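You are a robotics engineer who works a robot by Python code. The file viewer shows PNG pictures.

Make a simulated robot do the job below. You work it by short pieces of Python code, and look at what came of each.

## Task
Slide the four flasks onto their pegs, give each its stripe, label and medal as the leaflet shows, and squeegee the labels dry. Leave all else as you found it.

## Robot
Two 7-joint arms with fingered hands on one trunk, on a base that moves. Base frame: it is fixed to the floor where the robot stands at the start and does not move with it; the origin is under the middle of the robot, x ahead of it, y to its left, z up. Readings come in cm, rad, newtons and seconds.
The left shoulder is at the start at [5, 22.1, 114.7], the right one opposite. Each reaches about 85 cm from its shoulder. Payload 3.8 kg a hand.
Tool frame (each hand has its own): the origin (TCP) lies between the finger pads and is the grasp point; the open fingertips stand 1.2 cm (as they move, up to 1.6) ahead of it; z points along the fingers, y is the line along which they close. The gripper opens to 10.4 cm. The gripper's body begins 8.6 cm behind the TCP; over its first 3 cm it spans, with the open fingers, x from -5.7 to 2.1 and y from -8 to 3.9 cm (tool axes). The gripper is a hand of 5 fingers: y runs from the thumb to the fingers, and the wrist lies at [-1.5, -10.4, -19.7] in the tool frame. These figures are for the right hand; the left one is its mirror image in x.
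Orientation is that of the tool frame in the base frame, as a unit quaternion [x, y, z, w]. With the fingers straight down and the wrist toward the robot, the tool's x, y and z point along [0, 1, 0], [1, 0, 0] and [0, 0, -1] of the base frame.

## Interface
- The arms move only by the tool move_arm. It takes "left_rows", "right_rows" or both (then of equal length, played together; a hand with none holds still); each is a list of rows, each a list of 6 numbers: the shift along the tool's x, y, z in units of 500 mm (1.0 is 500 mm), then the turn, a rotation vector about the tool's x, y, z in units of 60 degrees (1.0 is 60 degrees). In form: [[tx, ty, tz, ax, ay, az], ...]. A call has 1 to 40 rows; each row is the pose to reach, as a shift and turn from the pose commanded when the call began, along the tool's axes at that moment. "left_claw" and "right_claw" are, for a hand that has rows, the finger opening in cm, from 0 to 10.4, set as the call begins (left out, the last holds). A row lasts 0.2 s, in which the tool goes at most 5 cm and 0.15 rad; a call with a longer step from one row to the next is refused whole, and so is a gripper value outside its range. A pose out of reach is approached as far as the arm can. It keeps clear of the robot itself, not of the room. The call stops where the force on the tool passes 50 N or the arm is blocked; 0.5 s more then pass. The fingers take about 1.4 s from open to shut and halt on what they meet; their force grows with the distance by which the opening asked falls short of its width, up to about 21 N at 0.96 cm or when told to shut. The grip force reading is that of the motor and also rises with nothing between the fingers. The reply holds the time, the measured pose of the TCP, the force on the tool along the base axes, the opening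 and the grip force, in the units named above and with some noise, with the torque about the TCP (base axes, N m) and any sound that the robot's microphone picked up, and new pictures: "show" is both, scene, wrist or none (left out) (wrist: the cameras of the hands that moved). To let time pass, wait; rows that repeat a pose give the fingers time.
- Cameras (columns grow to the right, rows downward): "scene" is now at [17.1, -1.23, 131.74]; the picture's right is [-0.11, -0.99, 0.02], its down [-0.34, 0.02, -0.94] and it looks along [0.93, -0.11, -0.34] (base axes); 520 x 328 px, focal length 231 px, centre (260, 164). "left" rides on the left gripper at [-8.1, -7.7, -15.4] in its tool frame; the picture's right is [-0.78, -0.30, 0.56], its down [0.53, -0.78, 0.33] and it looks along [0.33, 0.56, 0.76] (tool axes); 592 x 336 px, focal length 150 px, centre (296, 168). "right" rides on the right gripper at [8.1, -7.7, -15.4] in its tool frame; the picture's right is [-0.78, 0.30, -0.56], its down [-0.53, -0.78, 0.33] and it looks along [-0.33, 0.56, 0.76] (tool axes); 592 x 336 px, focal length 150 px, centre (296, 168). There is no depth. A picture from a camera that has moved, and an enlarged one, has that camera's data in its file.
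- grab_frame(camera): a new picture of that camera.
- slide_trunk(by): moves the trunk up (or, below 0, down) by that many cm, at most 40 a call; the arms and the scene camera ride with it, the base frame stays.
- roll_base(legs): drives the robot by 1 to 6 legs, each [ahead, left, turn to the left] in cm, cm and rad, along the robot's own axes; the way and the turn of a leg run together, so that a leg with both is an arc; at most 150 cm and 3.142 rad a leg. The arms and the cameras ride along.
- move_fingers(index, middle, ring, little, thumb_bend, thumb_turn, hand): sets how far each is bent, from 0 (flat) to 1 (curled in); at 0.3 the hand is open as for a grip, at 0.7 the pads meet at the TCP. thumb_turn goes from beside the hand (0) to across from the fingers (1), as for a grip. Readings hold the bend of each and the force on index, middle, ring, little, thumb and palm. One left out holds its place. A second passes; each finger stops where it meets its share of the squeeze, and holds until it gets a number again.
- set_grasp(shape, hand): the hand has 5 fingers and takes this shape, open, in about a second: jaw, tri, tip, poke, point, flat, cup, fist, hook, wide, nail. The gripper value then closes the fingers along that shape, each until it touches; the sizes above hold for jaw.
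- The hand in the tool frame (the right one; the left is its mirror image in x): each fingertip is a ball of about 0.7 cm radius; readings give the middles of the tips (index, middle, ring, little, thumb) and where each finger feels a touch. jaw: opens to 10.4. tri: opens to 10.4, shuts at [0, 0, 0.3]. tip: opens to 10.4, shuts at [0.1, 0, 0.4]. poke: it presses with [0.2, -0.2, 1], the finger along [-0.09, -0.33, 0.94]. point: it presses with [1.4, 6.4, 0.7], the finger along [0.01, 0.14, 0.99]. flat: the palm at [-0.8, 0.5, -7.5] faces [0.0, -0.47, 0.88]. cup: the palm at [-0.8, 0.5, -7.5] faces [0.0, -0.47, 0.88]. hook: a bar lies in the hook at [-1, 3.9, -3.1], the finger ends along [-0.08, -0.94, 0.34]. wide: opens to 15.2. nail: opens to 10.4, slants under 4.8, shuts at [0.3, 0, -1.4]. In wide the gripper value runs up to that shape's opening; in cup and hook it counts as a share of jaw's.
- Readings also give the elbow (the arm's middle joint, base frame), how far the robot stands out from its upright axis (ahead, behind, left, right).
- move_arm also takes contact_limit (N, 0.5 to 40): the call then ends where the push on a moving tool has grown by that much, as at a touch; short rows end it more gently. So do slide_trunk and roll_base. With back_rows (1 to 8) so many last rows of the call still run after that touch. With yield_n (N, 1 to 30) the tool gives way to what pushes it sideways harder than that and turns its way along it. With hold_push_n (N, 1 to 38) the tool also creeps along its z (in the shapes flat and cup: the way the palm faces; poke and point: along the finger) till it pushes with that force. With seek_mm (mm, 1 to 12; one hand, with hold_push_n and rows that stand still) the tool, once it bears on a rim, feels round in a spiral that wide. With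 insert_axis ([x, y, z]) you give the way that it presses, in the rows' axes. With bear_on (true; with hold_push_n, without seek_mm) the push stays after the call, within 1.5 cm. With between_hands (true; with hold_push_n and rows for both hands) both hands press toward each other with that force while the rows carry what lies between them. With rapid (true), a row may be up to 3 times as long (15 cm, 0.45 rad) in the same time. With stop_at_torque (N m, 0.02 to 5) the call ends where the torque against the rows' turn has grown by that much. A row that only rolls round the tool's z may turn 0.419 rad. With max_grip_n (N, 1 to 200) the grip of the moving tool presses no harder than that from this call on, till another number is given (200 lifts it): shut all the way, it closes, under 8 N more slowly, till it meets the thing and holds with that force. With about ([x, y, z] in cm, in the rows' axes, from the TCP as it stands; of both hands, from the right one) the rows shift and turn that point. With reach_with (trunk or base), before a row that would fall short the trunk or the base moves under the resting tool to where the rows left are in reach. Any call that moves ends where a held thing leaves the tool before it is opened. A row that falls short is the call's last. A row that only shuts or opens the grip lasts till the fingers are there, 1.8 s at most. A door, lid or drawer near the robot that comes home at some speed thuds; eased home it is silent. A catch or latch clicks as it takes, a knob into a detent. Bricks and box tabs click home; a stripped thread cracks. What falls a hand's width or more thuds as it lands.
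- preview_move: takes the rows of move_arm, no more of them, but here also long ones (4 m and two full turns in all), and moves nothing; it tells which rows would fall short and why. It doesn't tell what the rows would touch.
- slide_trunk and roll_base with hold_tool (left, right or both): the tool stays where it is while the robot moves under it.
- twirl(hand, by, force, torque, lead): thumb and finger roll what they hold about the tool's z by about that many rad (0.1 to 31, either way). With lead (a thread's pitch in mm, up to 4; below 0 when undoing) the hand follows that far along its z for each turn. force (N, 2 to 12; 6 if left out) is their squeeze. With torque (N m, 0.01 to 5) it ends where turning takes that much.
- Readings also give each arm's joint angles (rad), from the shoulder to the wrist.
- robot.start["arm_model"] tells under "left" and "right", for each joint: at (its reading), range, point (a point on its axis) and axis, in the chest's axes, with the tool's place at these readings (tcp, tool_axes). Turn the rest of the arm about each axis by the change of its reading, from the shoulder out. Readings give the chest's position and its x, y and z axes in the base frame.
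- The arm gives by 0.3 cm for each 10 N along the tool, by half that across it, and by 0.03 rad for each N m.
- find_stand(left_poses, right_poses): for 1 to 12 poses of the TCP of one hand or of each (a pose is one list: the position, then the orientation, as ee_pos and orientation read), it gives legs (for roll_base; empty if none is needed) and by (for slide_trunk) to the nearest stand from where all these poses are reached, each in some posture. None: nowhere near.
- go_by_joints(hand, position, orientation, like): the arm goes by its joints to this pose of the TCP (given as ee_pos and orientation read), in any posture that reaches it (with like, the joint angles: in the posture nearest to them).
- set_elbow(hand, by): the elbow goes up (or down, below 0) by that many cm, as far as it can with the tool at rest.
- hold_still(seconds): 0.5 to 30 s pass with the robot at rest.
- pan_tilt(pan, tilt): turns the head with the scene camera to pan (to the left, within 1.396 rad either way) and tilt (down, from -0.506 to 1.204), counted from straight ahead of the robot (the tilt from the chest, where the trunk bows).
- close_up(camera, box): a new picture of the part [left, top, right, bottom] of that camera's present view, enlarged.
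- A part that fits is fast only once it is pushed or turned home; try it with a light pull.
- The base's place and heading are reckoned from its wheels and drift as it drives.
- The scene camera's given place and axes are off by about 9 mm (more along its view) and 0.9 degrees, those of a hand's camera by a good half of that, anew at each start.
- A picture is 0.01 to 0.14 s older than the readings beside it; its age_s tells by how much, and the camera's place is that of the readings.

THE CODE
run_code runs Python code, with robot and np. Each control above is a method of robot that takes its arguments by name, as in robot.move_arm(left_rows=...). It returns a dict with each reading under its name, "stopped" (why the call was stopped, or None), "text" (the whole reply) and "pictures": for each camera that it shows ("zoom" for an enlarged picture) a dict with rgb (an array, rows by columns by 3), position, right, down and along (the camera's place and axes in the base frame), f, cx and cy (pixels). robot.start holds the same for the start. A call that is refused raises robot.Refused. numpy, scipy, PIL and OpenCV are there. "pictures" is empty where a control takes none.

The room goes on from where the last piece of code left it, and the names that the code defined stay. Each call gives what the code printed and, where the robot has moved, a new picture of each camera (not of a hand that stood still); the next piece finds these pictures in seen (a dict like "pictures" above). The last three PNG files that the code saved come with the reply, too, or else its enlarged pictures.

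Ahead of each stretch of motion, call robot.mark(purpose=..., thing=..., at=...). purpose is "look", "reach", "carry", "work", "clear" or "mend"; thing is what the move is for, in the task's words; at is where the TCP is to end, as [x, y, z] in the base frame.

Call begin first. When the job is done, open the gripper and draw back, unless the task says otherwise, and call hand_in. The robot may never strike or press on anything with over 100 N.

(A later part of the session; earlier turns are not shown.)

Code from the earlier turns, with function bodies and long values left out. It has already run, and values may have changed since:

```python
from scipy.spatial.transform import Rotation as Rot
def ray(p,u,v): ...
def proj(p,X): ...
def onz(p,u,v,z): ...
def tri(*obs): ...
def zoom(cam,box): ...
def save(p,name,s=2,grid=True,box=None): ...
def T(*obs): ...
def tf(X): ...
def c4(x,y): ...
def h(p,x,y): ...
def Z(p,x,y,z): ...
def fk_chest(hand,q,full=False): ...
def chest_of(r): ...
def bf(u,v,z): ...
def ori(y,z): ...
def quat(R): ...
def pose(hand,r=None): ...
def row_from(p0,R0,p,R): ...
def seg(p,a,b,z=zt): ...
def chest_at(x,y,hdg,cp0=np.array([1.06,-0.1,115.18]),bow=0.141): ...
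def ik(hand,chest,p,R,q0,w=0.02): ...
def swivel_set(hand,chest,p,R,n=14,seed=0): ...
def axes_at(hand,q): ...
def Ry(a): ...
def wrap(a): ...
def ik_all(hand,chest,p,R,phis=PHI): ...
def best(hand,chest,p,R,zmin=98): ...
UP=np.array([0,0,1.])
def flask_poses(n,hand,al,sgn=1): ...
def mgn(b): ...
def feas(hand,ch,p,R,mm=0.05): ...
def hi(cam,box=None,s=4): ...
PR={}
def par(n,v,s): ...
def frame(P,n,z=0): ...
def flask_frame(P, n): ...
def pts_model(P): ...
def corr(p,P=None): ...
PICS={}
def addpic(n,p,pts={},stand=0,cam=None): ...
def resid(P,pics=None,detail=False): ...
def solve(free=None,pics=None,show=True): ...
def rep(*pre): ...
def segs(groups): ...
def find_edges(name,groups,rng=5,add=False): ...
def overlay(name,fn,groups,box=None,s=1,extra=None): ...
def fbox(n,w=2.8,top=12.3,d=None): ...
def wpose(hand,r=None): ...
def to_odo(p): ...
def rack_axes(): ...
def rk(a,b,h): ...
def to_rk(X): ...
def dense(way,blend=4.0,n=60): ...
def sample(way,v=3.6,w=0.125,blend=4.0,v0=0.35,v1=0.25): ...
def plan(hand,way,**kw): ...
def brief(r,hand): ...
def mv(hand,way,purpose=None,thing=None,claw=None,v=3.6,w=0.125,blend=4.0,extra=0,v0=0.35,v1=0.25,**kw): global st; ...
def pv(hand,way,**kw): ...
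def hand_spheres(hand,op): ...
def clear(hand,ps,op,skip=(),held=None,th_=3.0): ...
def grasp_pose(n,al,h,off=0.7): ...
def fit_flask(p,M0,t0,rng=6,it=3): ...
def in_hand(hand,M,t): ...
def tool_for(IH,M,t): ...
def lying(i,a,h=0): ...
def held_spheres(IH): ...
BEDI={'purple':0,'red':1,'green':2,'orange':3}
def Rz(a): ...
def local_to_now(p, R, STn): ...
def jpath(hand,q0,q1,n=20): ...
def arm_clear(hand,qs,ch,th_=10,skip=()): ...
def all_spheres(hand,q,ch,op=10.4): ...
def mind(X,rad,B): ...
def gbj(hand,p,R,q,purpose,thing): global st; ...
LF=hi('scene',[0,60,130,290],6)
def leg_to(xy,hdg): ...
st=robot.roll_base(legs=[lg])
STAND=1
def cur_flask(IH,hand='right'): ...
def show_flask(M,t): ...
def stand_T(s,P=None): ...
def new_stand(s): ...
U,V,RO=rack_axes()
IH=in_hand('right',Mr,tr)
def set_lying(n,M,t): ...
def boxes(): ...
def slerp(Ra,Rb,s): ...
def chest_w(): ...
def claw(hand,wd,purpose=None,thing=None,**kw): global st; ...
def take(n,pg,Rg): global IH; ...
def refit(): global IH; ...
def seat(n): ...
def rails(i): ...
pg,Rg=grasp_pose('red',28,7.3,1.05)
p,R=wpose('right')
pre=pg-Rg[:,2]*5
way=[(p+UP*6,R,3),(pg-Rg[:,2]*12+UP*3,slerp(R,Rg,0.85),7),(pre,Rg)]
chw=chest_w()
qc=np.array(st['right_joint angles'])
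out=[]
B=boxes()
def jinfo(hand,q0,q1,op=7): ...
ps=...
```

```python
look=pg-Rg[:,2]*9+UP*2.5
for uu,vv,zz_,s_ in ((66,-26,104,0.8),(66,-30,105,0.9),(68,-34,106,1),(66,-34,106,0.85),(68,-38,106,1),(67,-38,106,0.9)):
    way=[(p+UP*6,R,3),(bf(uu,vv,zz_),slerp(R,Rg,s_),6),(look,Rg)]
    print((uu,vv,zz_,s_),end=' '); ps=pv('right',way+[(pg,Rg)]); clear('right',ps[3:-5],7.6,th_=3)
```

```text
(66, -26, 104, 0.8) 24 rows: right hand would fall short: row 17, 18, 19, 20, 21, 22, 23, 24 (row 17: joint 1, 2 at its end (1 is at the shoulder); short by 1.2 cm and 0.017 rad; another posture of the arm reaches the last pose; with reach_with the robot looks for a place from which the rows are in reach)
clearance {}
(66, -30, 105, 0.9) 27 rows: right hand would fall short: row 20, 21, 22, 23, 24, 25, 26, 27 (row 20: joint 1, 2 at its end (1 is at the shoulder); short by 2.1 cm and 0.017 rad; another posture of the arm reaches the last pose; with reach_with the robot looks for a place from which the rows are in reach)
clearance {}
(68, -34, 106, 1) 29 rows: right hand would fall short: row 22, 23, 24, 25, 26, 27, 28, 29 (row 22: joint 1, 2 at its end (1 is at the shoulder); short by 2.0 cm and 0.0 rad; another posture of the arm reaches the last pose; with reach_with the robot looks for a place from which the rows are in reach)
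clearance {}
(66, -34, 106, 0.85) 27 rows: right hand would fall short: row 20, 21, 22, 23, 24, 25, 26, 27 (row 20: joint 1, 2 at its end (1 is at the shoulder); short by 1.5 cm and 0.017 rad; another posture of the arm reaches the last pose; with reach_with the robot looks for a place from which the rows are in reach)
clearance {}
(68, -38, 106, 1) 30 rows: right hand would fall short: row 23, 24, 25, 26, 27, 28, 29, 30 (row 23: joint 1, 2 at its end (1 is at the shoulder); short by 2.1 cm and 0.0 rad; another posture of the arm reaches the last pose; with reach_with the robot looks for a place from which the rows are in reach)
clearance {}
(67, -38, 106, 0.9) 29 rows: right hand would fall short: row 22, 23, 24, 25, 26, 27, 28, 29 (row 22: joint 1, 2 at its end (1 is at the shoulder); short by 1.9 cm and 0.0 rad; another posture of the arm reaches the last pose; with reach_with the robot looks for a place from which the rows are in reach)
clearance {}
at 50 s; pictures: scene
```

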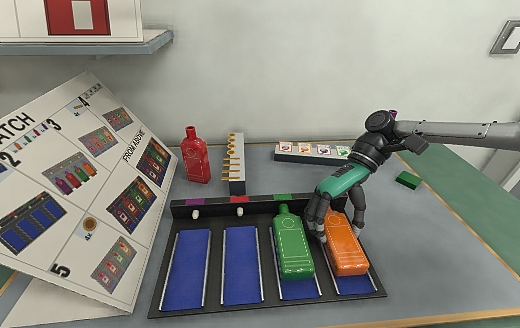

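```python
out=[]
for uu in (60,64,68):
 for vv in (-28,-34,-40):
  for zz_ in (104,109):
   for s_ in (0.4,0.7,1.0):
    pv1=bf(uu,vv,zz_); R1=slerp(R,Rg,s_); s0=ik_all('right',chw,pv1,R1,np.radians([105,115,125,135]))
    if s0 is None: continue
    i=np.argmax(s0[1][:,2])
    if s0[1][i,2]<0.12: continue
    q0=s0[0][i,2]
    for back,u2 in ((9,3),(11,6)):
     for sw in (100,120):
        s=ik_all('right',chw,pg-Rg[:,2]*back+UP*u2,Rg,np.radians([sw])); dv,dp,cl=jinfo('right',q0,s[0][0,0])
        out.append((cl,dv,dp,uu,vv,zz_,s_,back,sw,q0.round(1)))
for o in sorted([o for o in out if o[2]<4 and o[1]<16],key=lambda o:-o[0]+0.05*o[1])[:20]: print(*o)
```

```text
5.6 7.0 2.3 60 -34 104 0.7 11 120 [ 0.4  1.9 -0.1  2.4  1.9 -0.6 -0.8]
5.8 11.9 1.8 60 -28 109 0.7 11 120 [-0.1  1.9  0.6  2.3  1.8 -0.8 -0.5]
5.6 8.3 2.7 60 -34 109 0.7 11 120 [ 0.4  2.   0.1  2.3  2.1 -0.7 -0.9]
4.8 8.3 2.1 68 -34 109 1.0 11 120 [ 0.1  1.9  0.2  2.4  0.8 -0.5 -0.1]
4.2 7.6 2.6 68 -40 109 1.0 11 120 [ 0.5  1.9 -0.3  2.3  1.1 -0.3 -0.4]
3.7 7.6 2.5 68 -40 104 1.0 11 120 [ 0.4  1.9 -0.4  2.3  0.6 -0.3 -0.1]
3.3 7.5 3.7 60 -34 104 0.7 9 120 [ 0.4  1.9 -0.1  2.4  1.9 -0.6 -0.8]
3.3 12.9 1.5 60 -28 109 0.7 9 120 [-0.1  1.9  0.6  2.3  1.8 -0.8 -0.5]
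3.0 9.2 2.4 60 -34 109 0.7 9 120 [ 0.4  2.   0.1  2.3  2.1 -0.7 -0.9]
2.7 9.3 3.7 68 -40 104 1.0 11 100 [ 0.4  1.9 -0.4  2.3  0.6 -0.3 -0.1]
2.5 9.3 1.1 68 -34 109 1.0 9 120 [ 0.1  1.9  0.2  2.4  0.8 -0.5 -0.1]
2.0 8.1 1.8 68 -40 109 1.0 9 120 [ 0.5  1.9 -0.3  2.3  1.1 -0.3 -0.4]
1.8 7.7 3.5 68 -40 104 1.0 9 120 [ 0.4  1.9 -0.4  2.3  0.6 -0.3 -0.1]
1.1 11.6 3.1 68 -34 109 1.0 9 100 [ 0.1  1.9  0.2  2.4  0.8 -0.5 -0.1]
0.8 10.2 3.5 68 -40 109 1.0 9 100 [ 0.5  1.9 -0.3  2.3  1.1 -0.3 -0.4]
at 50 s; pictures: none, as the robot has not moved
```

```python
claw('right',6.6,'clear','orange flask')
p,R=wpose('right'); way=[(p+UP*5.5,R,3),(bf(61,-33.5,105),slerp(R,Rg,0.7))]
ps=pv('right',way); clear('right',ps,6.6,th_=2)
mv('right',way,'reach','red flask',v1=0.5)
look=pg-Rg[:,2]*11+UP*6; chw=chest_w(); qc=np.array(st['right_joint angles'])
for sw in (100,110,120,130):
    s=ik_all('right',chw,look,Rg,np.radians([sw])); print(sw,s[0][0,0].round(2),jinfo('right',qc,s[0][0,0]))
```

```text
t=51.9 stop=None right rk=[ -8.65 -14.32   3.52] F=[0.5, 0.7, 0.0] T=[-0.01, -0.04, 0.01] w=6.62 gf=0.0 ff=[0.0, 0.1, 0.1, 0.1, 0.0, 0.0] el=[ 42. -52. 119.] q=[-1.161, 2.346, 0.951, 1.4, 2.677, -1.424, -1.183]
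   | left_mean force: [0.22, 0.17, -0.13]
   | right_mean force: [-0.61, -0.31, 0.76]
   | right joints allow a turn about the tool's z of: [2.618, -0.349]
13 rows: every row is in reach
clearance {'beds': (1.3, 0, [-2.8, 4.0, 0.0]), 'green': (1.1, 0, [-2.8, 4.8, -2.0]), 'orange': (0.5, 0, [-1.1, 4.0, 0.4])}
t=54.8 stop=None right rk=[ -7.3  -17.65  16.93] F=[-0.8, 0.2, -0.1] T=[-0.02, -0.01, -0.01] w=6.61 gf=0.0 ff=[0.0, 0.1, 0.0, 0.0, 0.1, 0.1] el=[ 25. -62. 117.] q=[-0.485, 1.641, 0.897, 2.328, 1.663, -0.937, -0.71]
   | right joints allow a turn about the tool's z of: [0.524, -3.142]
   rows 12 err [-0.09  0.04 -0.09] [ 0.001 -0.002 -0.003]
100 [ 1.81  0.14 -1.58  1.72  0.5  -1.23  0.19] (np.float64(12.0), np.float64(7.6), 2.2)
110 [ 1.95  0.13 -1.71  1.72  0.58 -1.17  0.3 ] (np.float64(10.7), np.float64(6.2), 3.3)
120 [ 2.08  0.1  -1.83  1.72  0.65 -1.1   0.41] (np.float64(9.3), np.float64(4.8), 4.6)
130 [ 2.21  0.06 -1.94  1.72  0.72 -1.02  0.53] (np.float64(8.3), np.float64(3.6), 5.2)
at 55 s; pictures: scene, right
```

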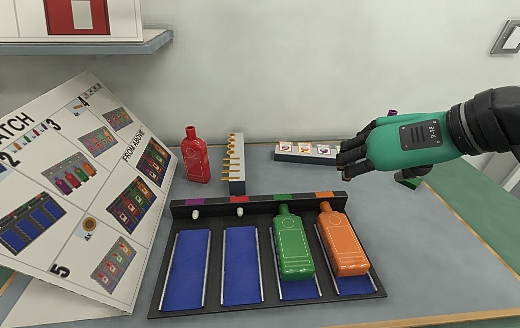

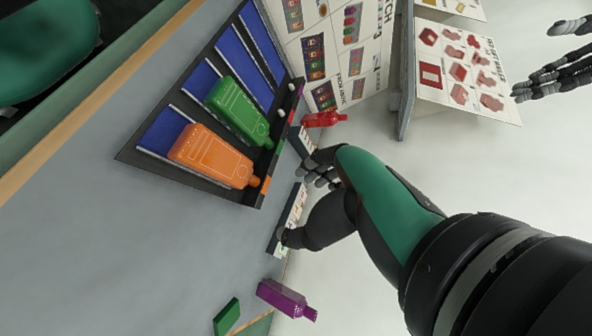

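```python
HSQ2=dict(hi('right',[190,280,290,336],6),stand=1)
ps,rows=plan('right',[(look,Rg),(pg,Rg)]); txt=robot.preview_move(right_rows=rows)['text']; print(txt)
s=ik_all('right',chw,look,Rg,np.radians([124]))
gbj('right',look,Rg,s[0][0,0],'reach','red flask')
addpic('R6',hi('right',[190,90,400,300],4),stand=1)
M0,t0=flask_frame(PR,'red'); M,t=fit_flask(PICS['R6'],M0,t0); print(M0.T@(t-t0),Rot.from_matrix(M0.T@M).as_rotvec())
ps=pv('right',[(pg-Rg[:,2]*4,Rg),(pg,Rg)]); clear('right',ps,7.6,th_=4)
```

```text
right hand would fall short: row 9, 10, 11, 12, 13, 14, 15, 16, 17 (row 9: joint 1, 2 at its end (1 is at the shoulder); short by 2.9 cm and 0.035 rad; another posture of the arm reaches the last pose; with reach_with the robot looks for a place from which the rows are in reach)
right fingertips at the last pose, as now bent (base frame): [[76.4, 31.1, 94.4], [77.2, 31.2, 95.9], [77.6, 31.1, 97.5], [77.2, 31.2, 99.4], [76.6, 22.9, 95.0]]
t=59.9 stop=None right rk=[ 3.76 18.98 18.63] F=[0.3, 0.2, 0.3] T=[0.0, 0.02, -0.02] w=6.61 gf=0.1 ff=[0.1, 0.0, 0.1, 0.0, 0.0, 0.1] el=[ 48. -33. 125.] q=[2.086, 0.099, -1.826, 1.731, 0.653, -1.101, 0.419]
fit 36 rms 0.06
[-0.112  0.016 -0.137] [ 0.001  0.007 -0.001]
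7 rows: every row is in reach
clearance {'red': (0.9, 5, [0.0, -4.6, 0.3]), 'leaflet': (2.9, 4, [0.6, 5.8, -3.6]), 'redneck': (2.8, 5, [-4.3, 4.6, -1.6]), 'beds': (2.6, 6, [8.6, -8.3, -16.4]), 'stripes': (2.2, 6, [0.0, -4.6, 0.3])}
at 60 s; pictures: scene, right, fit.png
```

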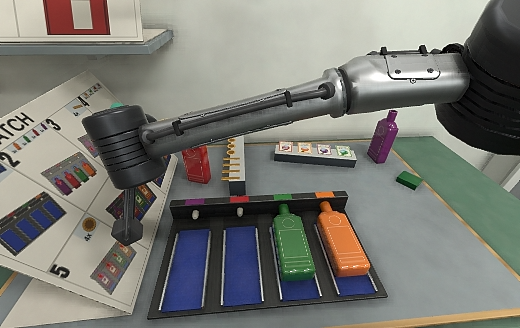

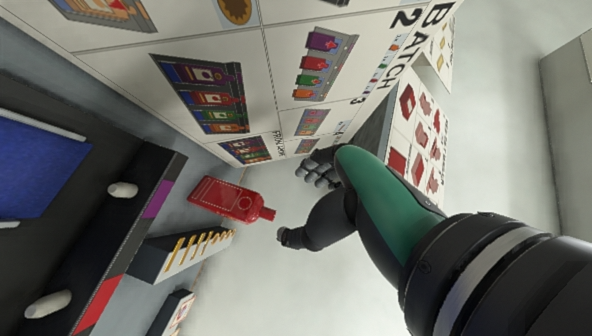

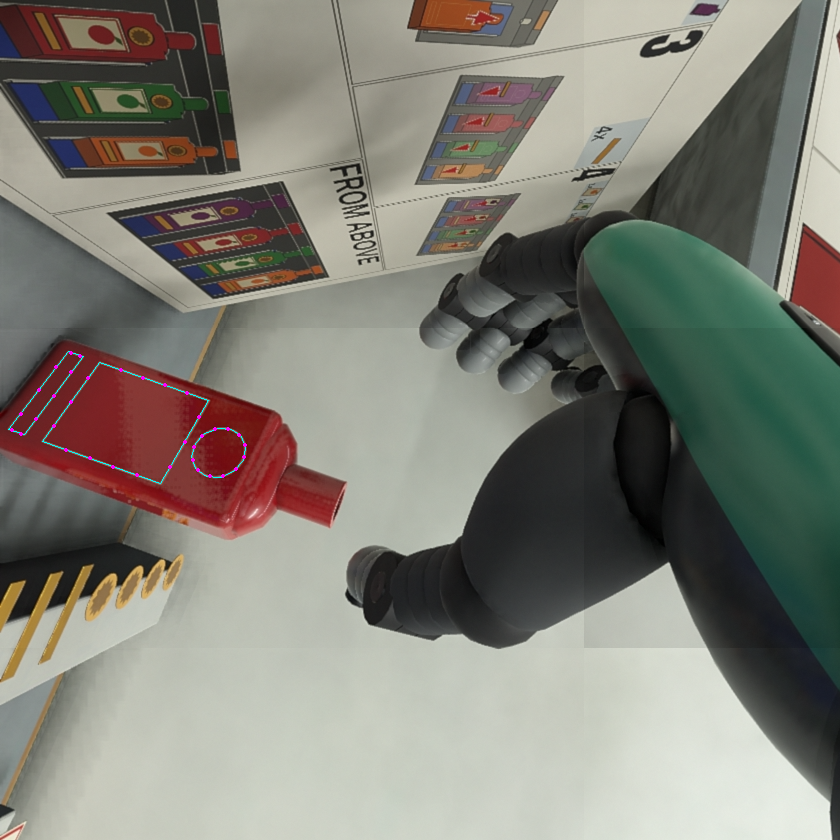

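```python
qa=corr(PICS['R6']); qb=corr(LF)
for a,b in [((185,313),(726,517)),((384,270),(471,344)),((374,207),(438,438)),((353,87),(401,565))]:
    X,e=tri((qa,*a),(qb,*b)); M,c,hs=boxes()['leaflet']; print(to_rk(X),e,'in box frame',((X-c)@M).round(1))
addpic('R6b',hi('right',[120,215,245,295],6),stand=1); save(PICS['R6b'],'a.png',s=2)
```

```text
[23.778 22.833  0.465] [0.0, 0.0] in box frame [ 22.8  -0.2 -14.9]
[23.246 29.891 12.162] [0.01, 0.01] in box frame [22.2  0.  -1.3]
[13.488 29.896 12.112] [0.05, 0.05] in box frame [12.5  0.  -1.3]
[ 2.835 29.487 12.224] [0.04, 0.04] in box frame [ 1.8 -0.4 -1.4]
at 60 s; pictures: a.png
```

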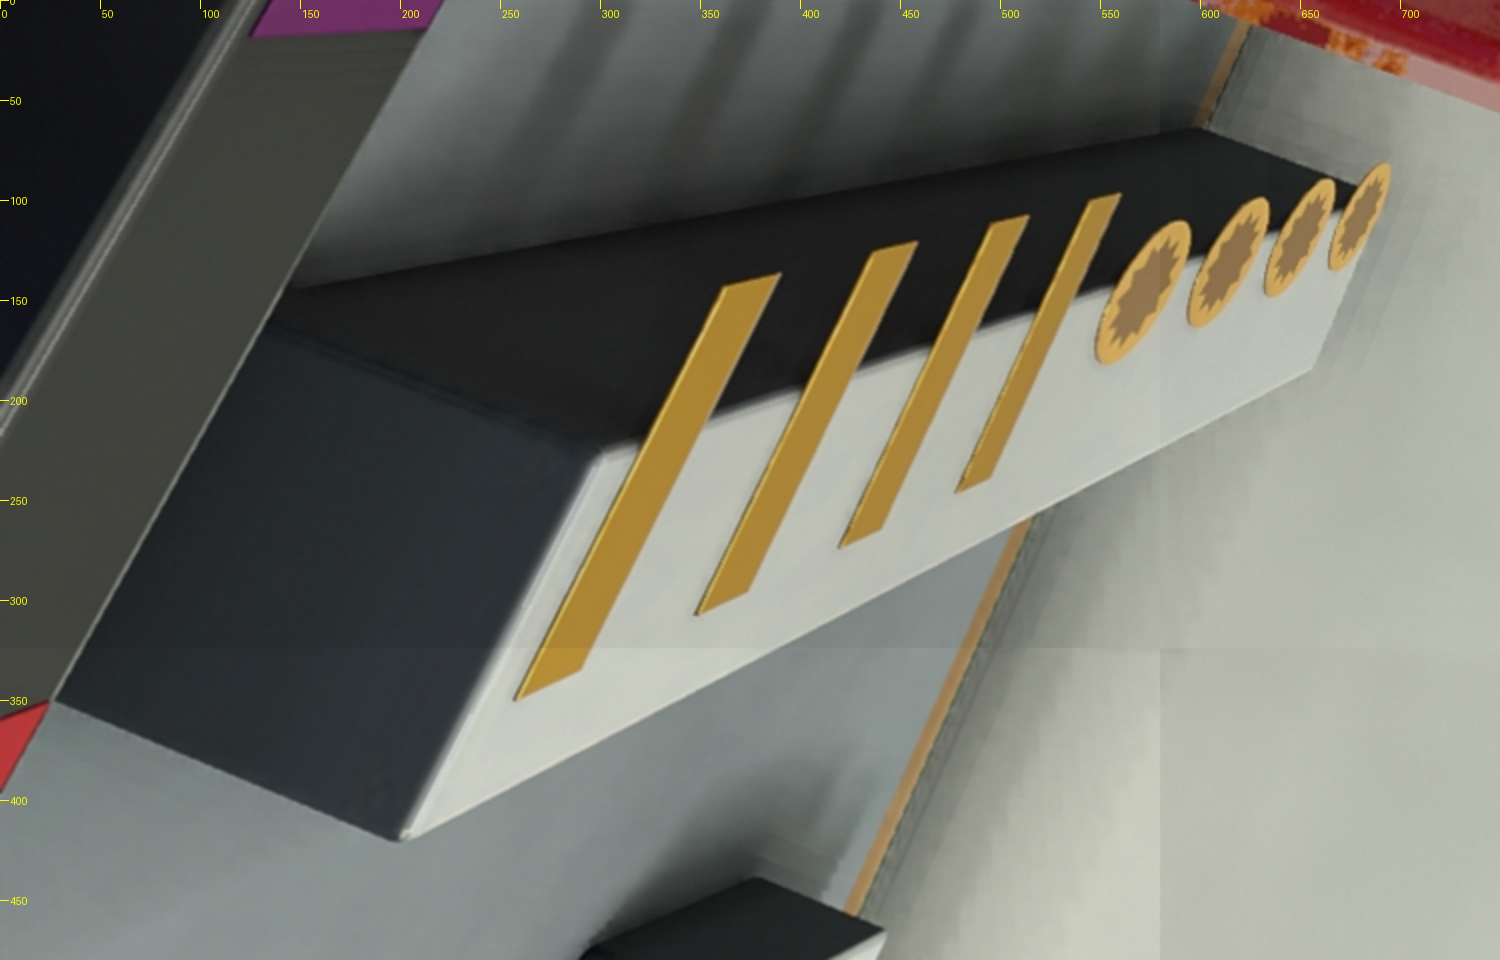

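```python
PICS['R6b']['pts']={k:(x/2,y/2) for k,(x,y) in {'SFL0':(724,287),'SBL0':(781,273),'SFR0':(518,700),'SBR0':(581,669),'SFL1':(872,252),'SBL1':(918,241),'SFR1':(698,614),'SBR1':(747,592),'SFL3':(1088,199),'SBL3':(1122,193),'SFR3':(957,492),'SBR3':(991,477),'M0':(1143,291),'M1':(1228,261),'M2':(1299,237),'M3':(1359,216)}.items()}
find_edges('R6',['red'],4); PICS['R6']['esig']=1.5
def take(n,way,**kw):
    global IH
    mv('right',way,'reach',n+' flask',v=2.6,**kw)
    claw('right',0)
    P_=dict(hi('right',[220,140,340,250],5),stand=STAND); M0,t0=flask_frame(PR,n); M,t=fit_flask(P_,M0,t0); print(M0.T@(t-t0),Rot.from_matrix(M0.T@M).as_rotvec()); IH=in_hand('right',M,t)
take('red',[(pg-Rg[:,2]*5,Rg,3),(pg,Rg)],claw=7.6)
p,R=wpose('right'); ph,Rh=tool_for(IH,*lying(1,-2.6,0.9))
way=[(p+UP*8-V*0.5,R,3),(ph+UP*12+U*7,slerp(R,Rh,0.55),7),(ph+UP*5,Rh,2.5),(ph,Rh)]
ps=pv('right',way); clear('right',ps,5.6,skip=['red'],held=held_spheres(IH),th_=4)
pv('right',way+[tool_for(IH,*lying(1,-2.6,-0.2)),tool_for(IH,*lying(1,0.3,-0.2))]);
```

```text
t=61.8 stop=None right rk=[12.73 15.64  7.22] F=[-0.1, -0.8, 0.2] T=[-0.01, 0.0, -0.01] w=7.45 gf=0.0 ff=[0.0, 0.1, 0.0, 0.0, 0.0, 0.1] el=[ 50. -33. 117.] q=[1.843, 0.098, -1.984, 1.452, 0.375, -0.85, 0.489]
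   | right joints allow a turn about the tool's z of: [1.745, -1.396]
   rows 8 err [-0.1  -0.14 -0.08] [-0.001 -0.004 -0.004]
t=63.1 stop=None right rk=[12.69 15.65  7.27] F=[0.0, -0.4, 1.2] T=[-0.11, 0.0, 0.03] w=5.29 gf=21.0 ff=[6.7, 3.1, 1.6, 1.3, 12.7, 0.1] el=[ 50. -33. 117.] q=[1.843, 0.098, -1.984, 1.454, 0.375, -0.85, 0.489]
   | left_mean force: [0.01, -0.04, 0.1]
   | right_mean force: [0.01, 0.31, 0.3]
   | right_touch: [[0.65, 2.9, 0.47], [-1.16, 2.88, 0.41], [-2.63, 2.89, -0.09], [-4.17, 2.86, -1.24], [0.01, -2.91, 0.32]]
   | right joints allow a turn about the tool's z of: [1.745, -1.396]
fit 24 rms 0.17
[-0.055  0.106 -0.085] [-0.027  0.002  0.004]
18 rows: every row is in reach
clearance {'table': (1.2, 0, [4.8, -1.3, 3.9]), 'stripes': (3.1, 4, [4.8, -1.3, 3.9]), 'rackwall': (2.2, 16, [-7.3, -0.3, -2.5]), 'beds': (0.3, 17, [4.8, 1.3, 3.8]), 'green': (2.4, 17, [0.0, -3.6, 0.3])}
19 rows: every row is in reach
at 63 s; pictures: scene, right, fit.png
```

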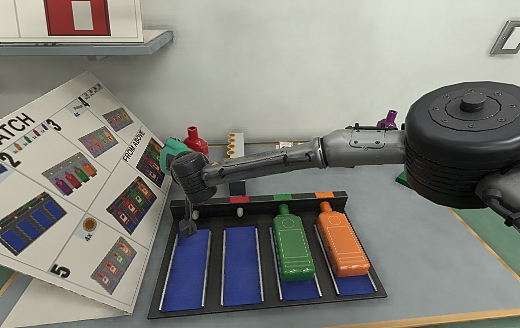

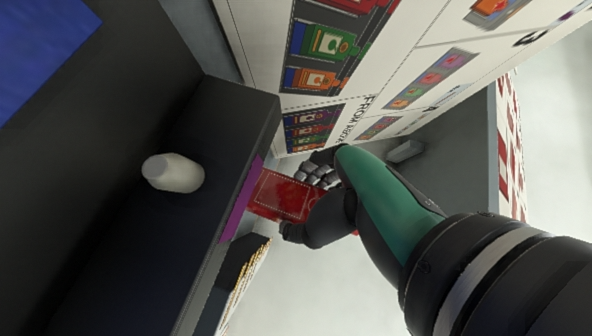

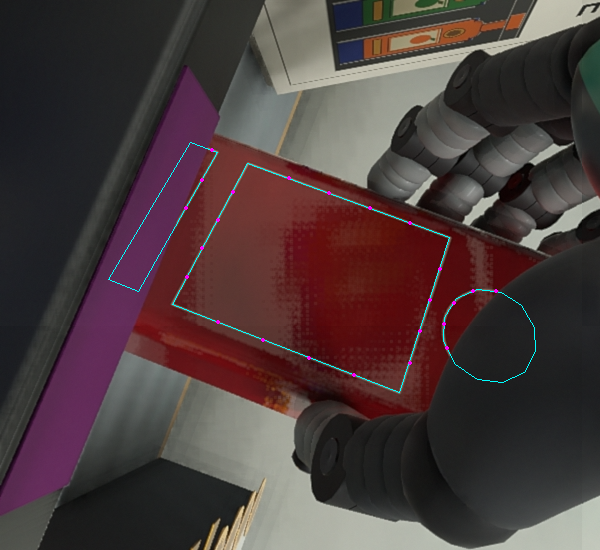

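```python
way=[(p+UP*10-V*0.5,R,3),(ph+UP*13+U*7,slerp(R,Rh,0.55),7),(ph+UP*5,Rh,2.5),(ph,Rh)]
ps=pv('right',way); clear('right',ps[2:],5.6,skip=['red'],held=held_spheres(IH),th_=4)
mv('right',way,'carry','red flask',v1=0.15)
refit()
P2=dict(hi('scene',[190,170,330,310],6),stand=STAND); Ms,ts=fit_flask(P2,*cur_flask(IH)); show_flask(Ms,ts)
```

```text
19 rows: every row is in reach
clearance {'rackwall': (2.2, 15, [-7.3, -0.3, -2.5]), 'beds': (0.3, 16, [4.8, 1.3, 3.8]), 'table': (2.1, 16, [4.8, 1.3, 3.8]), 'green': (2.4, 16, [0.0, -3.6, 0.3])}
t=67.4 stop=None right rk=[-10.87   4.82   5.19] F=[0.0, 0.0, -1.1] T=[0.02, -0.03, -0.01] w=4.8 gf=20.6 ff=[9.8, 5.5, 3.0, 2.7, 21.3, 0.1] el=[ 47. -46. 114.] q=[1.705, 0.564, -1.684, 1.541, 2.337, -1.216, -0.644]
   | right_touch: [[0.65, 2.9, 0.45], [-1.03, 2.88, 0.36], [-2.72, 2.78, 0.03], [-4.2, 2.73, -1.2], [-0.16, -3.03, 0.36]]
   | right joints allow a turn about the tool's z of: [3.491, -1.222]
   rows 19 err [ 0.11 -0.06  0.22] [-0.006  0.004  0.003]
fit 33 rms 0.16
flask bottom [-18.11   4.89   3.79] mouth [-2.38  4.73  3.89] rot(deg) about U,V,Z [-0.5 -0.3 -0.6]
fit 40 rms 0.11
flask bottom [-18.09   4.9    3.85] mouth [-2.36  4.71  3.9 ] rot(deg) about U,V,Z [-0.5 -0.2 -0.7]
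at 67 s; pictures: scene, right, fit.png
```

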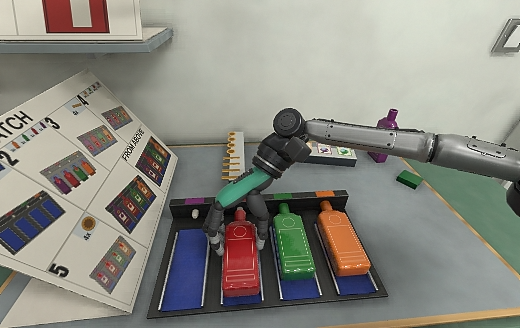

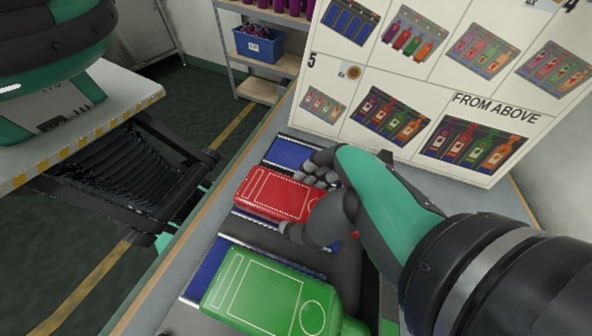

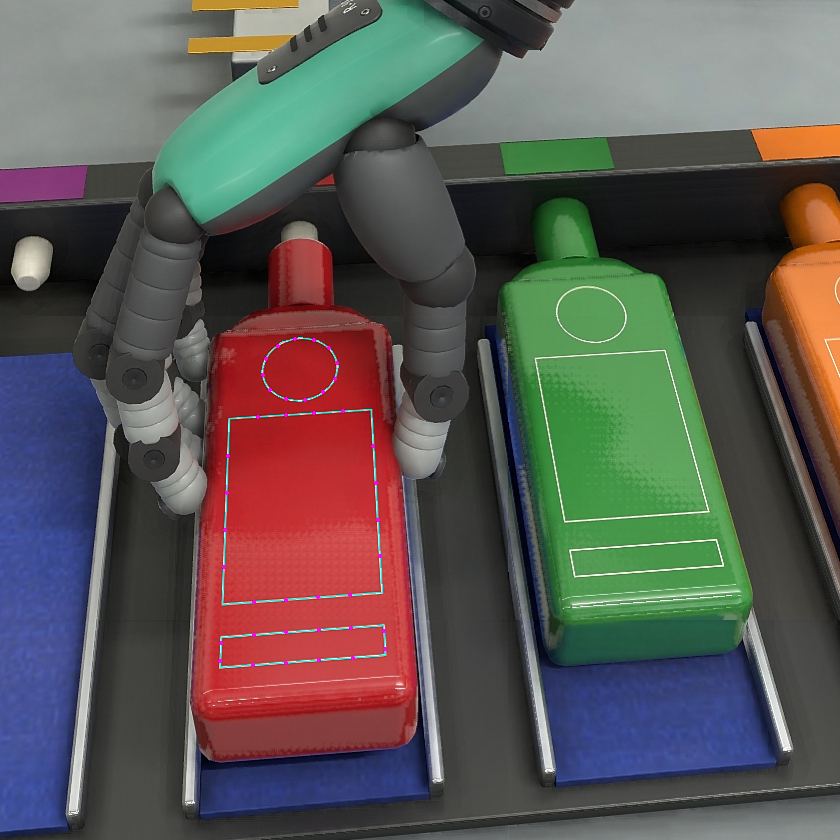

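```python
def seat(n):
    i=BEDI[n]; p,R=wpose('right'); pt,Rt=tool_for(IH,*lying(i,-2.4,-0.12)); Rt=slerp(R,Rt,0.6)
    mv('right',[(pt+UP*0.65,Rt,0.2),(pt,Rt)],'carry',n+' flask',v=0.35,v0=1,v1=0.5,contact_limit=5)
    M,t=refit(); m=to_rk(t+M[:,2]*PR['f.H']); db=(1.5-i)*PR['r.pitch']-m[1]
    assert abs(db)<0.25 and abs(m[2]-2.8)<0.22
    p,R=wpose('right')
    mv('right',[(p+U*(0.25-m[0])+V*db*0.6+UP*(2.8-m[2])*0.5,R)],'work',n+' flask onto its peg',v=0.4,v0=1,v1=0.5,contact_limit=8)
    M,t=refit(); set_lying(n,M,t)
seat('red')
```

```text
t=68.5 stop=None right rk=[-10.8    4.76   3.99] F=[-0.4, 0.8, -1.7] T=[0.02, 0.01, 0.02] w=4.8 gf=20.5 ff=[9.9, 5.6, 3.0, 2.7, 21.3, 0.0] el=[ 47. -46. 114.] q=[1.677, 0.56, -1.684, 1.529, 2.327, -1.211, -0.672]
   | right_touch: [[0.62, 2.92, 0.41], [-1.17, 2.8, 0.37], [-2.64, 2.82, -0.01], [-4.21, 2.68, -1.13], [-0.15, -3.01, 0.27]]
   | right joints allow a turn about the tool's z of: [3.491, -1.222]
   rows 4 err [ 0.08  0.03 -0.15] [ 0.006 -0.007  0.004]
fit 33 rms 0.15
flask bottom [-18.12   4.77   2.71] mouth [-2.39  4.76  2.85] rot(deg) about U,V,Z [-0.  -0.5 -0.1]
t=70.4 stop=None right rk=[-8.47  4.76  3.96] F=[-4.6, -1.7, -1.5] T=[0.04, 0.01, 0.01] w=4.82 gf=21.2 ff=[9.9, 5.6, 2.9, 2.7, 21.1, 0.0] el=[ 48. -44. 113.] q=[1.66, 0.503, -1.663, 1.396, 2.335, -1.274, -0.719]
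   | right_touch: [[0.6, 2.91, 0.39], [-1.11, 2.77, 0.38], [-2.69, 2.78, 0.0], [-4.23, 2.63, -1.12], [0.01, -3.0, 0.28]]
   | right joints allow a turn about the tool's z of: [3.316, -1.047]
   rows 8 err [-0.32  0.01  0.  ] [-0.     0.004  0.002]
fit 33 rms 0.15
flask bottom [-15.9    4.8    2.59] mouth [-0.17  4.8   2.61] rot(deg) about U,V,Z [-0.2 -0.1 -0. ]
at 70 s; pictures: scene, right, fit.png
```

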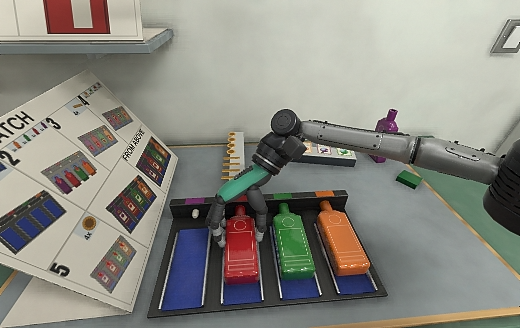

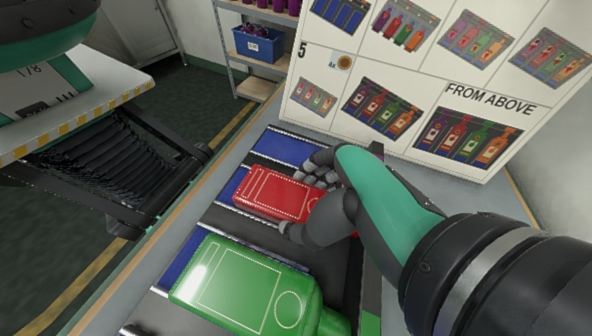

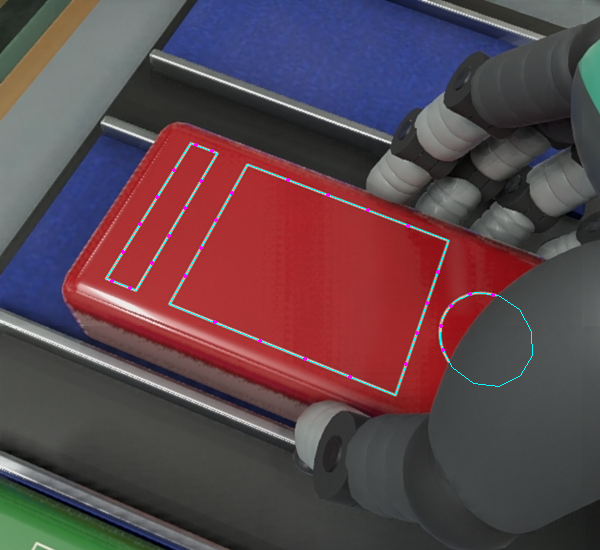

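```python
pg,Rg=grasp_pose('purple',32,7.6,1.1); p,R=wpose('right'); pre=pg-Rg[:,2]*5; print(to_rk(pg))
way=[(p+UP*6,R,3),(pg-Rg[:,2]*12+UP*2,slerp(R,Rg,0.85),7),(pre,Rg)]
ps=pv('right',way); clear('right',ps,6.8,th_=4); clear('right',sample([(pre,Rg),(pg,Rg)]),7.6,th_=5)
pv('right',way+[(pg,Rg)]); print(feas('right',chest_w(),pg,Rg))
```

```text
[ 19.772 -36.168   7.6  ]
20 rows: every row is in reach
clearance {'table': (3.6, 0, [-2.8, 4.2, 0.0]), 'rackwall': (2.6, 0, [-4.3, 5.0, -3.6]), 'beds': (1.8, 0, [-2.8, 4.2, 0.0]), 'green': (1.9, 0, [0.0, -4.2, 0.3]), 'red': (0.6, 0, [-2.8, 4.2, 0.0]), 'redneck': (2.9, 0, [-4.3, 4.2, -1.6]), 'purple': (1.8, 19, [-2.8, 4.2, 0.0]), 'purpleneck': (3.4, 19, [-2.8, 4.2, 0.0])}
clearance {'purple': (0.9, 2, [0.0, -4.6, 0.3]), 'purpleneck': (2.7, 1, [-4.3, 4.6, -1.6])}
21 rows: every row is in reach
k0 [-140,-135] best 0.07@-140 q=[ 2.  -0.3  2.5  1.1  2.3 -0.3  0.6] el=[ 49. -26. 121.]
     k0 [-45,135] best 0.80@95 q=[ 1.6  0.6 -1.7  1.1  0.4 -1.2  0.4] el=[ 46. -48. 112.]
     k1 [-140,-135] best 0.07@-140 q=[ 2.  -0.3  2.5  1.1 -0.9  0.3 -2.5] el=[ 49. -26. 121.]
     k1 [-45,30] best 0.36@-10 q=[ 1.  -0.   0.2  1.1  2.3  1.   2.6] el=[ 45. -32.  98.]
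     k1 [90,135] best 0.39@115 q=[ 1.9  0.6 -2.1  1.1 -2.5  1.1 -2.6] el=[ 47. -47. 117.]
at 70 s; pictures: scene
```

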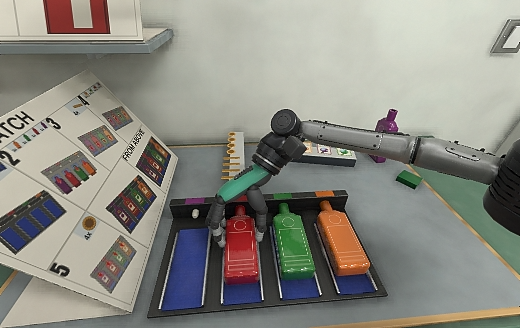

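```python
claw('right',6.8,'clear','red flask')
pg,Rg=grasp_pose('purple',27,7.2,1.0); p,R=wpose('right'); pre=pg-Rg[:,2]*5
way=[(p+UP*6,R,3),(pg-Rg[:,2]*12+UP*3,slerp(R,Rg,0.85),7),(pre,Rg)]
ps=pv('right',way); clear('right',ps[2:],6.8,th_=5); clear('right',sample([(pre,Rg),(pg,Rg)]),7.6,th_=5)
mv('right',way,'reach','purple flask')
addpic('R7',hi('right',[170,20,400,300],4),stand=1)
M0,t0=flask_frame(PR,'purple'); M,t=fit_flask(PICS['R7'],M0,t0); print(M0.T@(t-t0),Rot.from_matrix(M0.T@M).as_rotvec())
```

```text
t=72.1 stop=None right rk=[-8.43  4.82  3.92] F=[-0.3, -0.6, 0.1] T=[0.03, 0.01, 0.01] w=6.95 gf=0.0 ff=[0.1, 0.0, 0.1, 0.0, 0.0, 0.0] el=[ 48. -44. 113.] q=[1.658, 0.501, -1.662, 1.395, 2.334, -1.274, -0.721]
   | left_mean force: [-0.04, -0.19, -0.2]
   | right_mean force: [-1.05, -0.49, 0.01]
   | right joints allow a turn about the tool's z of: [3.316, -1.047]
21 rows: every row is in reach
clearance {'rackwall': (3.6, 2, [-2.8, 4.2, 0.0]), 'red': (3.8, 0, [-2.8, 4.2, 0.0]), 'redneck': (4.7, 0, [-2.8, 4.2, 0.0]), 'purple': (2.1, 18, [-2.8, 4.2, 0.0]), 'purpleneck': (3.7, 18, [-2.8, 4.2, 0.0])}
clearance {'labels': (4.9, 1, [0.6, 5.4, -1.6]), 'purple': (0.9, 1, [0.0, -4.6, 0.3]), 'purpleneck': (2.8, 1, [-4.3, 4.6, -1.6]), 'table': (4.0, 2, [8.6, -8.3, -16.4])}
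t=76.7 stop=None right rk=[ 19.53 -32.26   9.41] F=[-0.7, -0.2, -0.3] T=[-0.02, 0.04, -0.03] w=6.93 gf=0.0 ff=[0.0, 0.0, 0.1, 0.0, 0.0, 0.0] el=[ 48. -44. 119.] q=[1.932, 0.485, -2.189, 1.14, 0.691, -1.225, 0.574]
   | right joints allow a turn about the tool's z of: [1.047, -1.047]
   rows 21 err [ 0.02 -0.44 -0.06] [-0.001 -0.005 -0.005]
fit 40 rms 0.1
[-0.153 -0.179  0.016] [-0.004  0.002  0.005]
at 77 s; pictures: scene, right, fit.png
```

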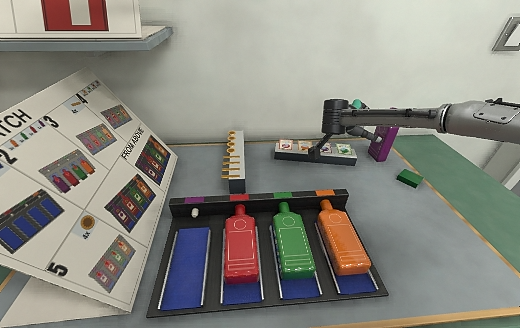

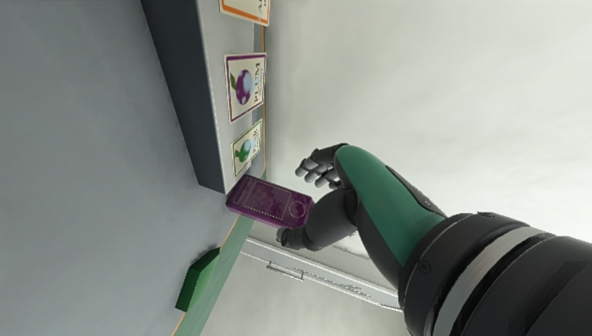

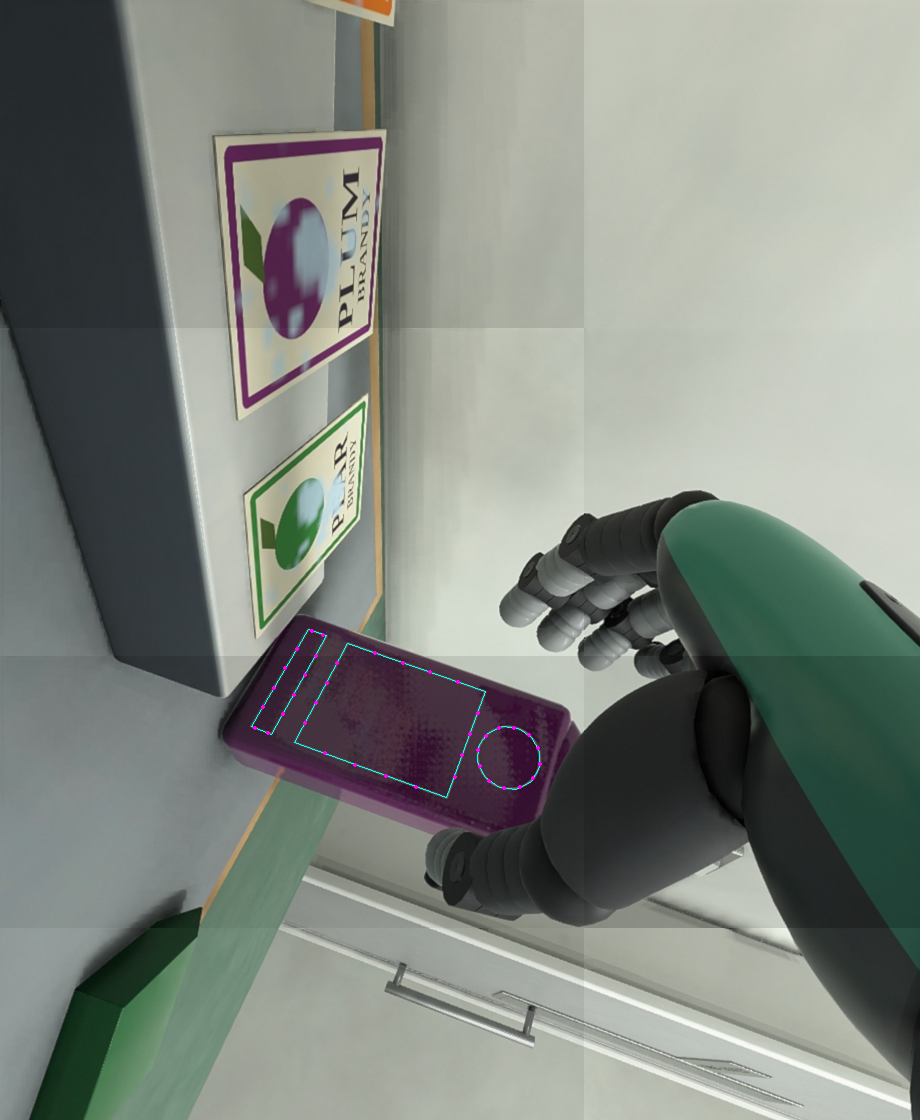

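```python
PICS['R7']['pts']={'LFL2':(214,136),'LBL2':(387,129),'LFR2':(238,419),'LBR2':(374,332),'LFL3':(245,494),'LBL3':(368,394),'LFR3':(256,637),'LBR3':(364,521),'LBR1':(394,26),'lbFR':(115,657)}
find_edges('R7',['purple'],5); PICS['R7']['esig']=1.5
HSQ3=dict(hi('right',[165,235,235,325],6),stand=1)
pg=pg+(t-t0)*[1,1,0]
take('purple',[(pg,Rg)],claw=7.4)
p,R=wpose('right'); ph,Rh=tool_for(IH,*lying(0,-2.5,0.9))
way=[(p+UP*9,R,3),(ph+UP*12+U*6-V*12,slerp(R,Rh,0.7),8),(ph+UP*6,Rh,3),(ph,Rh)]
ps=pv('right',way); clear('right',ps[1:],5.6,skip=['purple'],held=held_spheres(IH),th_=4)
pv('right',way+[tool_for(IH,*lying(0,-2.6,-0.2)),tool_for(IH,*lying(0,0.3,-0.2))]);
```

```text
t=78.0 stop=None right rk=[ 19.96 -36.25   7.19] F=[0.6, -0.1, 0.0] T=[0.0, 0.02, -0.07] w=7.49 gf=0.0 ff=[0.0, 0.0, 0.0, 0.1, 0.1, 0.0] el=[ 47. -45. 117.] q=[1.883, 0.534, -2.194, 1.084, 0.656, -1.127, 0.559]
   | right joints allow a turn about the tool's z of: [1.047, -0.873]
   rows 4 err [-0.01  0.16 -0.01] [-0.004  0.008  0.003]
t=79.7 stop=None right rk=[ 19.92 -36.19   7.21] F=[0.4, -0.1, 0.8] T=[-0.01, 0.06, 0.0] w=5.0 gf=21.3 ff=[10.1, 6.2, 2.8, 1.1, 20.6, 0.1] el=[ 47. -45. 117.] q=[1.883, 0.534, -2.192, 1.084, 0.66, -1.129, 0.557]
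   | left_mean force: [0.03, 0.04, -0.18]
   | right_mean force: [0.17, 0.23, 0.03]
   | right_touch: [[0.58, 2.82, 0.43], [-1.08, 2.71, 0.37], [-2.68, 2.73, 0.0], [-4.2, 2.66, -1.24], [0.02, -2.98, 0.29]]
   | right joints allow a turn about the tool's z of: [1.047, -0.873]
fit 32 rms 0.15
[0.015 0.033 0.134] [-0.024  0.004 -0.004]
24 rows: every row is in reach
clearance {'rackwall': (2.1, 21, [-7.5, -0.6, -2.7]), 'beds': (0.3, 22, [4.6, 1.1, 3.5]), 'table': (2.1, 22, [4.6, 1.1, 3.5]), 'red': (2.6, 22, [0.0, -3.6, 0.3])}
25 rows: every row is in reach
at 80 s; pictures: scene, right, fit.png
```

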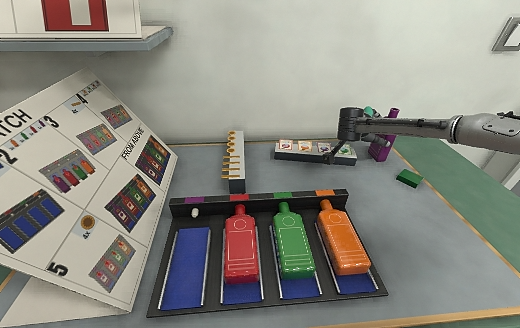

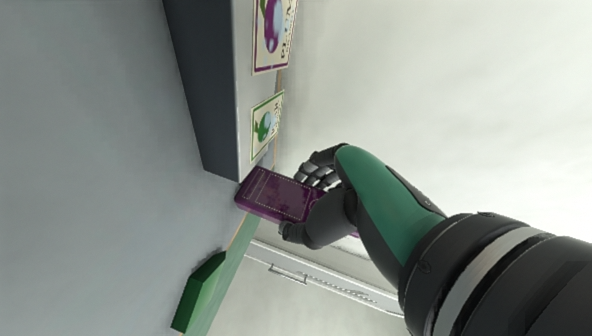

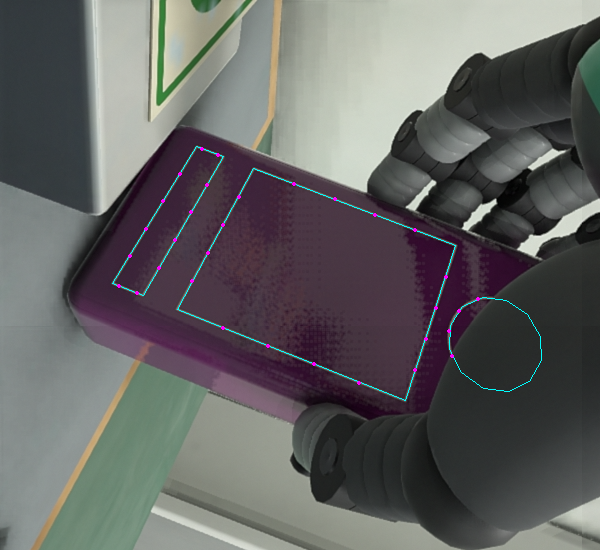

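```python
mv('right',way,'carry','purple flask',v1=0.15)
M,t=refit()
P2=dict(hi('scene',[150,170,290,310],6),stand=STAND); Ms,ts=fit_flask(P2,*cur_flask(IH)); show_flask(Ms,ts)
assert np.linalg.norm(ts-t)<0.3
seat('purple')
```

```text
t=85.0 stop=None right rk=[-10.91  14.81   4.73] F=[-0.3, 0.1, -1.9] T=[-0.02, 0.02, -0.02] w=4.76 gf=21.1 ff=[10.3, 6.3, 3.4, 2.3, 22.1, 0.0] el=[ 49. -38. 111.] q=[1.588, 0.3, -1.546, 1.386, 2.183, -1.187, -0.522]
   | right_touch: [[0.69, 2.8, 0.46], [-1.08, 2.7, 0.4], [-2.7, 2.72, -0.05], [-4.32, 2.63, -1.2], [-0.1, -2.98, 0.29]]
   | right joints allow a turn about the tool's z of: [2.967, -1.047]
   rows 24 err [ 0.25  0.24 -0.08] [ 0.004 -0.005 -0.003]
fit 32 rms 0.15
flask bottom [-18.17  14.5    3.39] mouth [-2.44 14.6   3.63] rot(deg) about U,V,Z [ 0.5 -0.9  0.4]
fit 40 rms 0.12
flask bottom [-18.07  14.63   3.35] mouth [-2.34 14.67  3.59] rot(deg) about U,V,Z [ 0.6 -0.9  0.2]
t=86.1 stop=None right rk=[-11.04  14.35   3.98] F=[0.2, -0.4, -0.9] T=[-0.02, 0.0, 0.02] w=4.69 gf=21.0 ff=[10.3, 5.8, 3.2, 2.9, 22.3, 0.1] el=[ 49. -39. 111.] q=[1.571, 0.304, -1.546, 1.375, 2.183, -1.192, -0.538]
   | right_touch: [[0.71, 2.76, 0.44], [-1.19, 2.71, 0.43], [-2.79, 2.73, 0.02], [-4.34, 2.63, -1.32], [-0.14, -3.01, 0.28]]
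   | right joints allow a turn about the tool's z of: [2.967, -1.047]
   rows 4 err [-0.19 -0.14 -0.02] [0.007 0.001 0.004]
fit 7 rms 0.29
flask bottom [-18.57  14.02   2.66] mouth [-2.84 13.93  2.76] rot(deg) about U,V,Z [ 0.6 -0.3 -0.3]
Traceback (most recent call last):
  File "code74", line 6, in <module>
    seat('purple')
    ~~~~^^^^^^^^^^
  File "code70", line 6, in seat
    assert abs(db)<0.25 and abs(m[2]-2.8)<0.22
           ^^^^^^^^^^^^^^^^^^^^^^^^^^^^^^^^^^^
AssertionError
at 86 s; pictures: scene, right, fit.png
```

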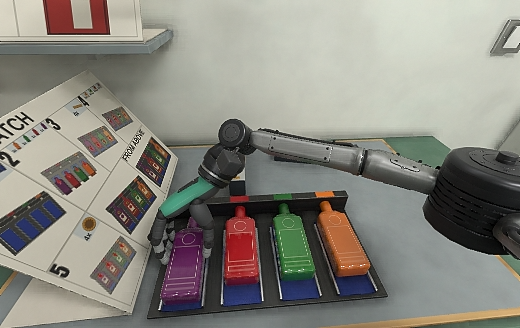

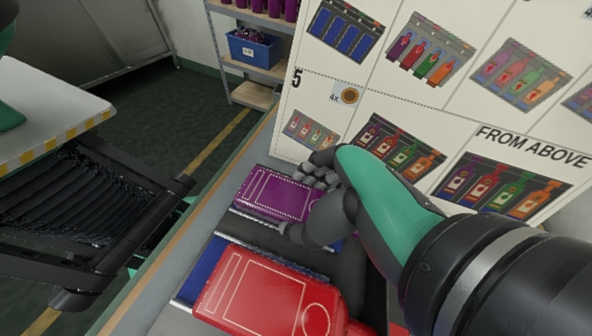

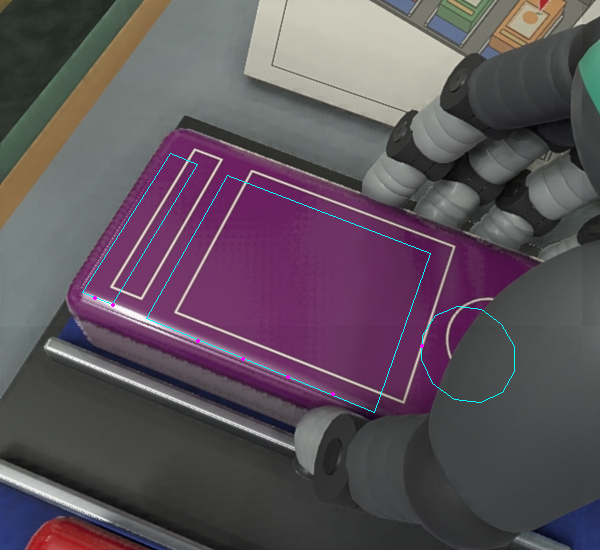

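```python
M0,t0=lying(0,-2.5,-0.15)
P2=dict(hi('scene',[150,170,290,310],6),stand=STAND); Ms,ts=fit_flask(P2,M0,t0,rng=8); show_flask(Ms,ts)
IH=in_hand('right',Ms,ts); M,t=refit()
```

```text
fit 40 rms 0.11
flask bottom [-17.98  14.26   2.68] mouth [-2.25 14.24  2.78] rot(deg) about U,V,Z [ 0.4 -0.3 -0.1]
fit 32 rms 0.15
flask bottom [-18.05  14.38   2.67] mouth [-2.32 14.42  2.79] rot(deg) about U,V,Z [ 0.4 -0.4  0.1]
at 86 s; pictures: fit.png
```

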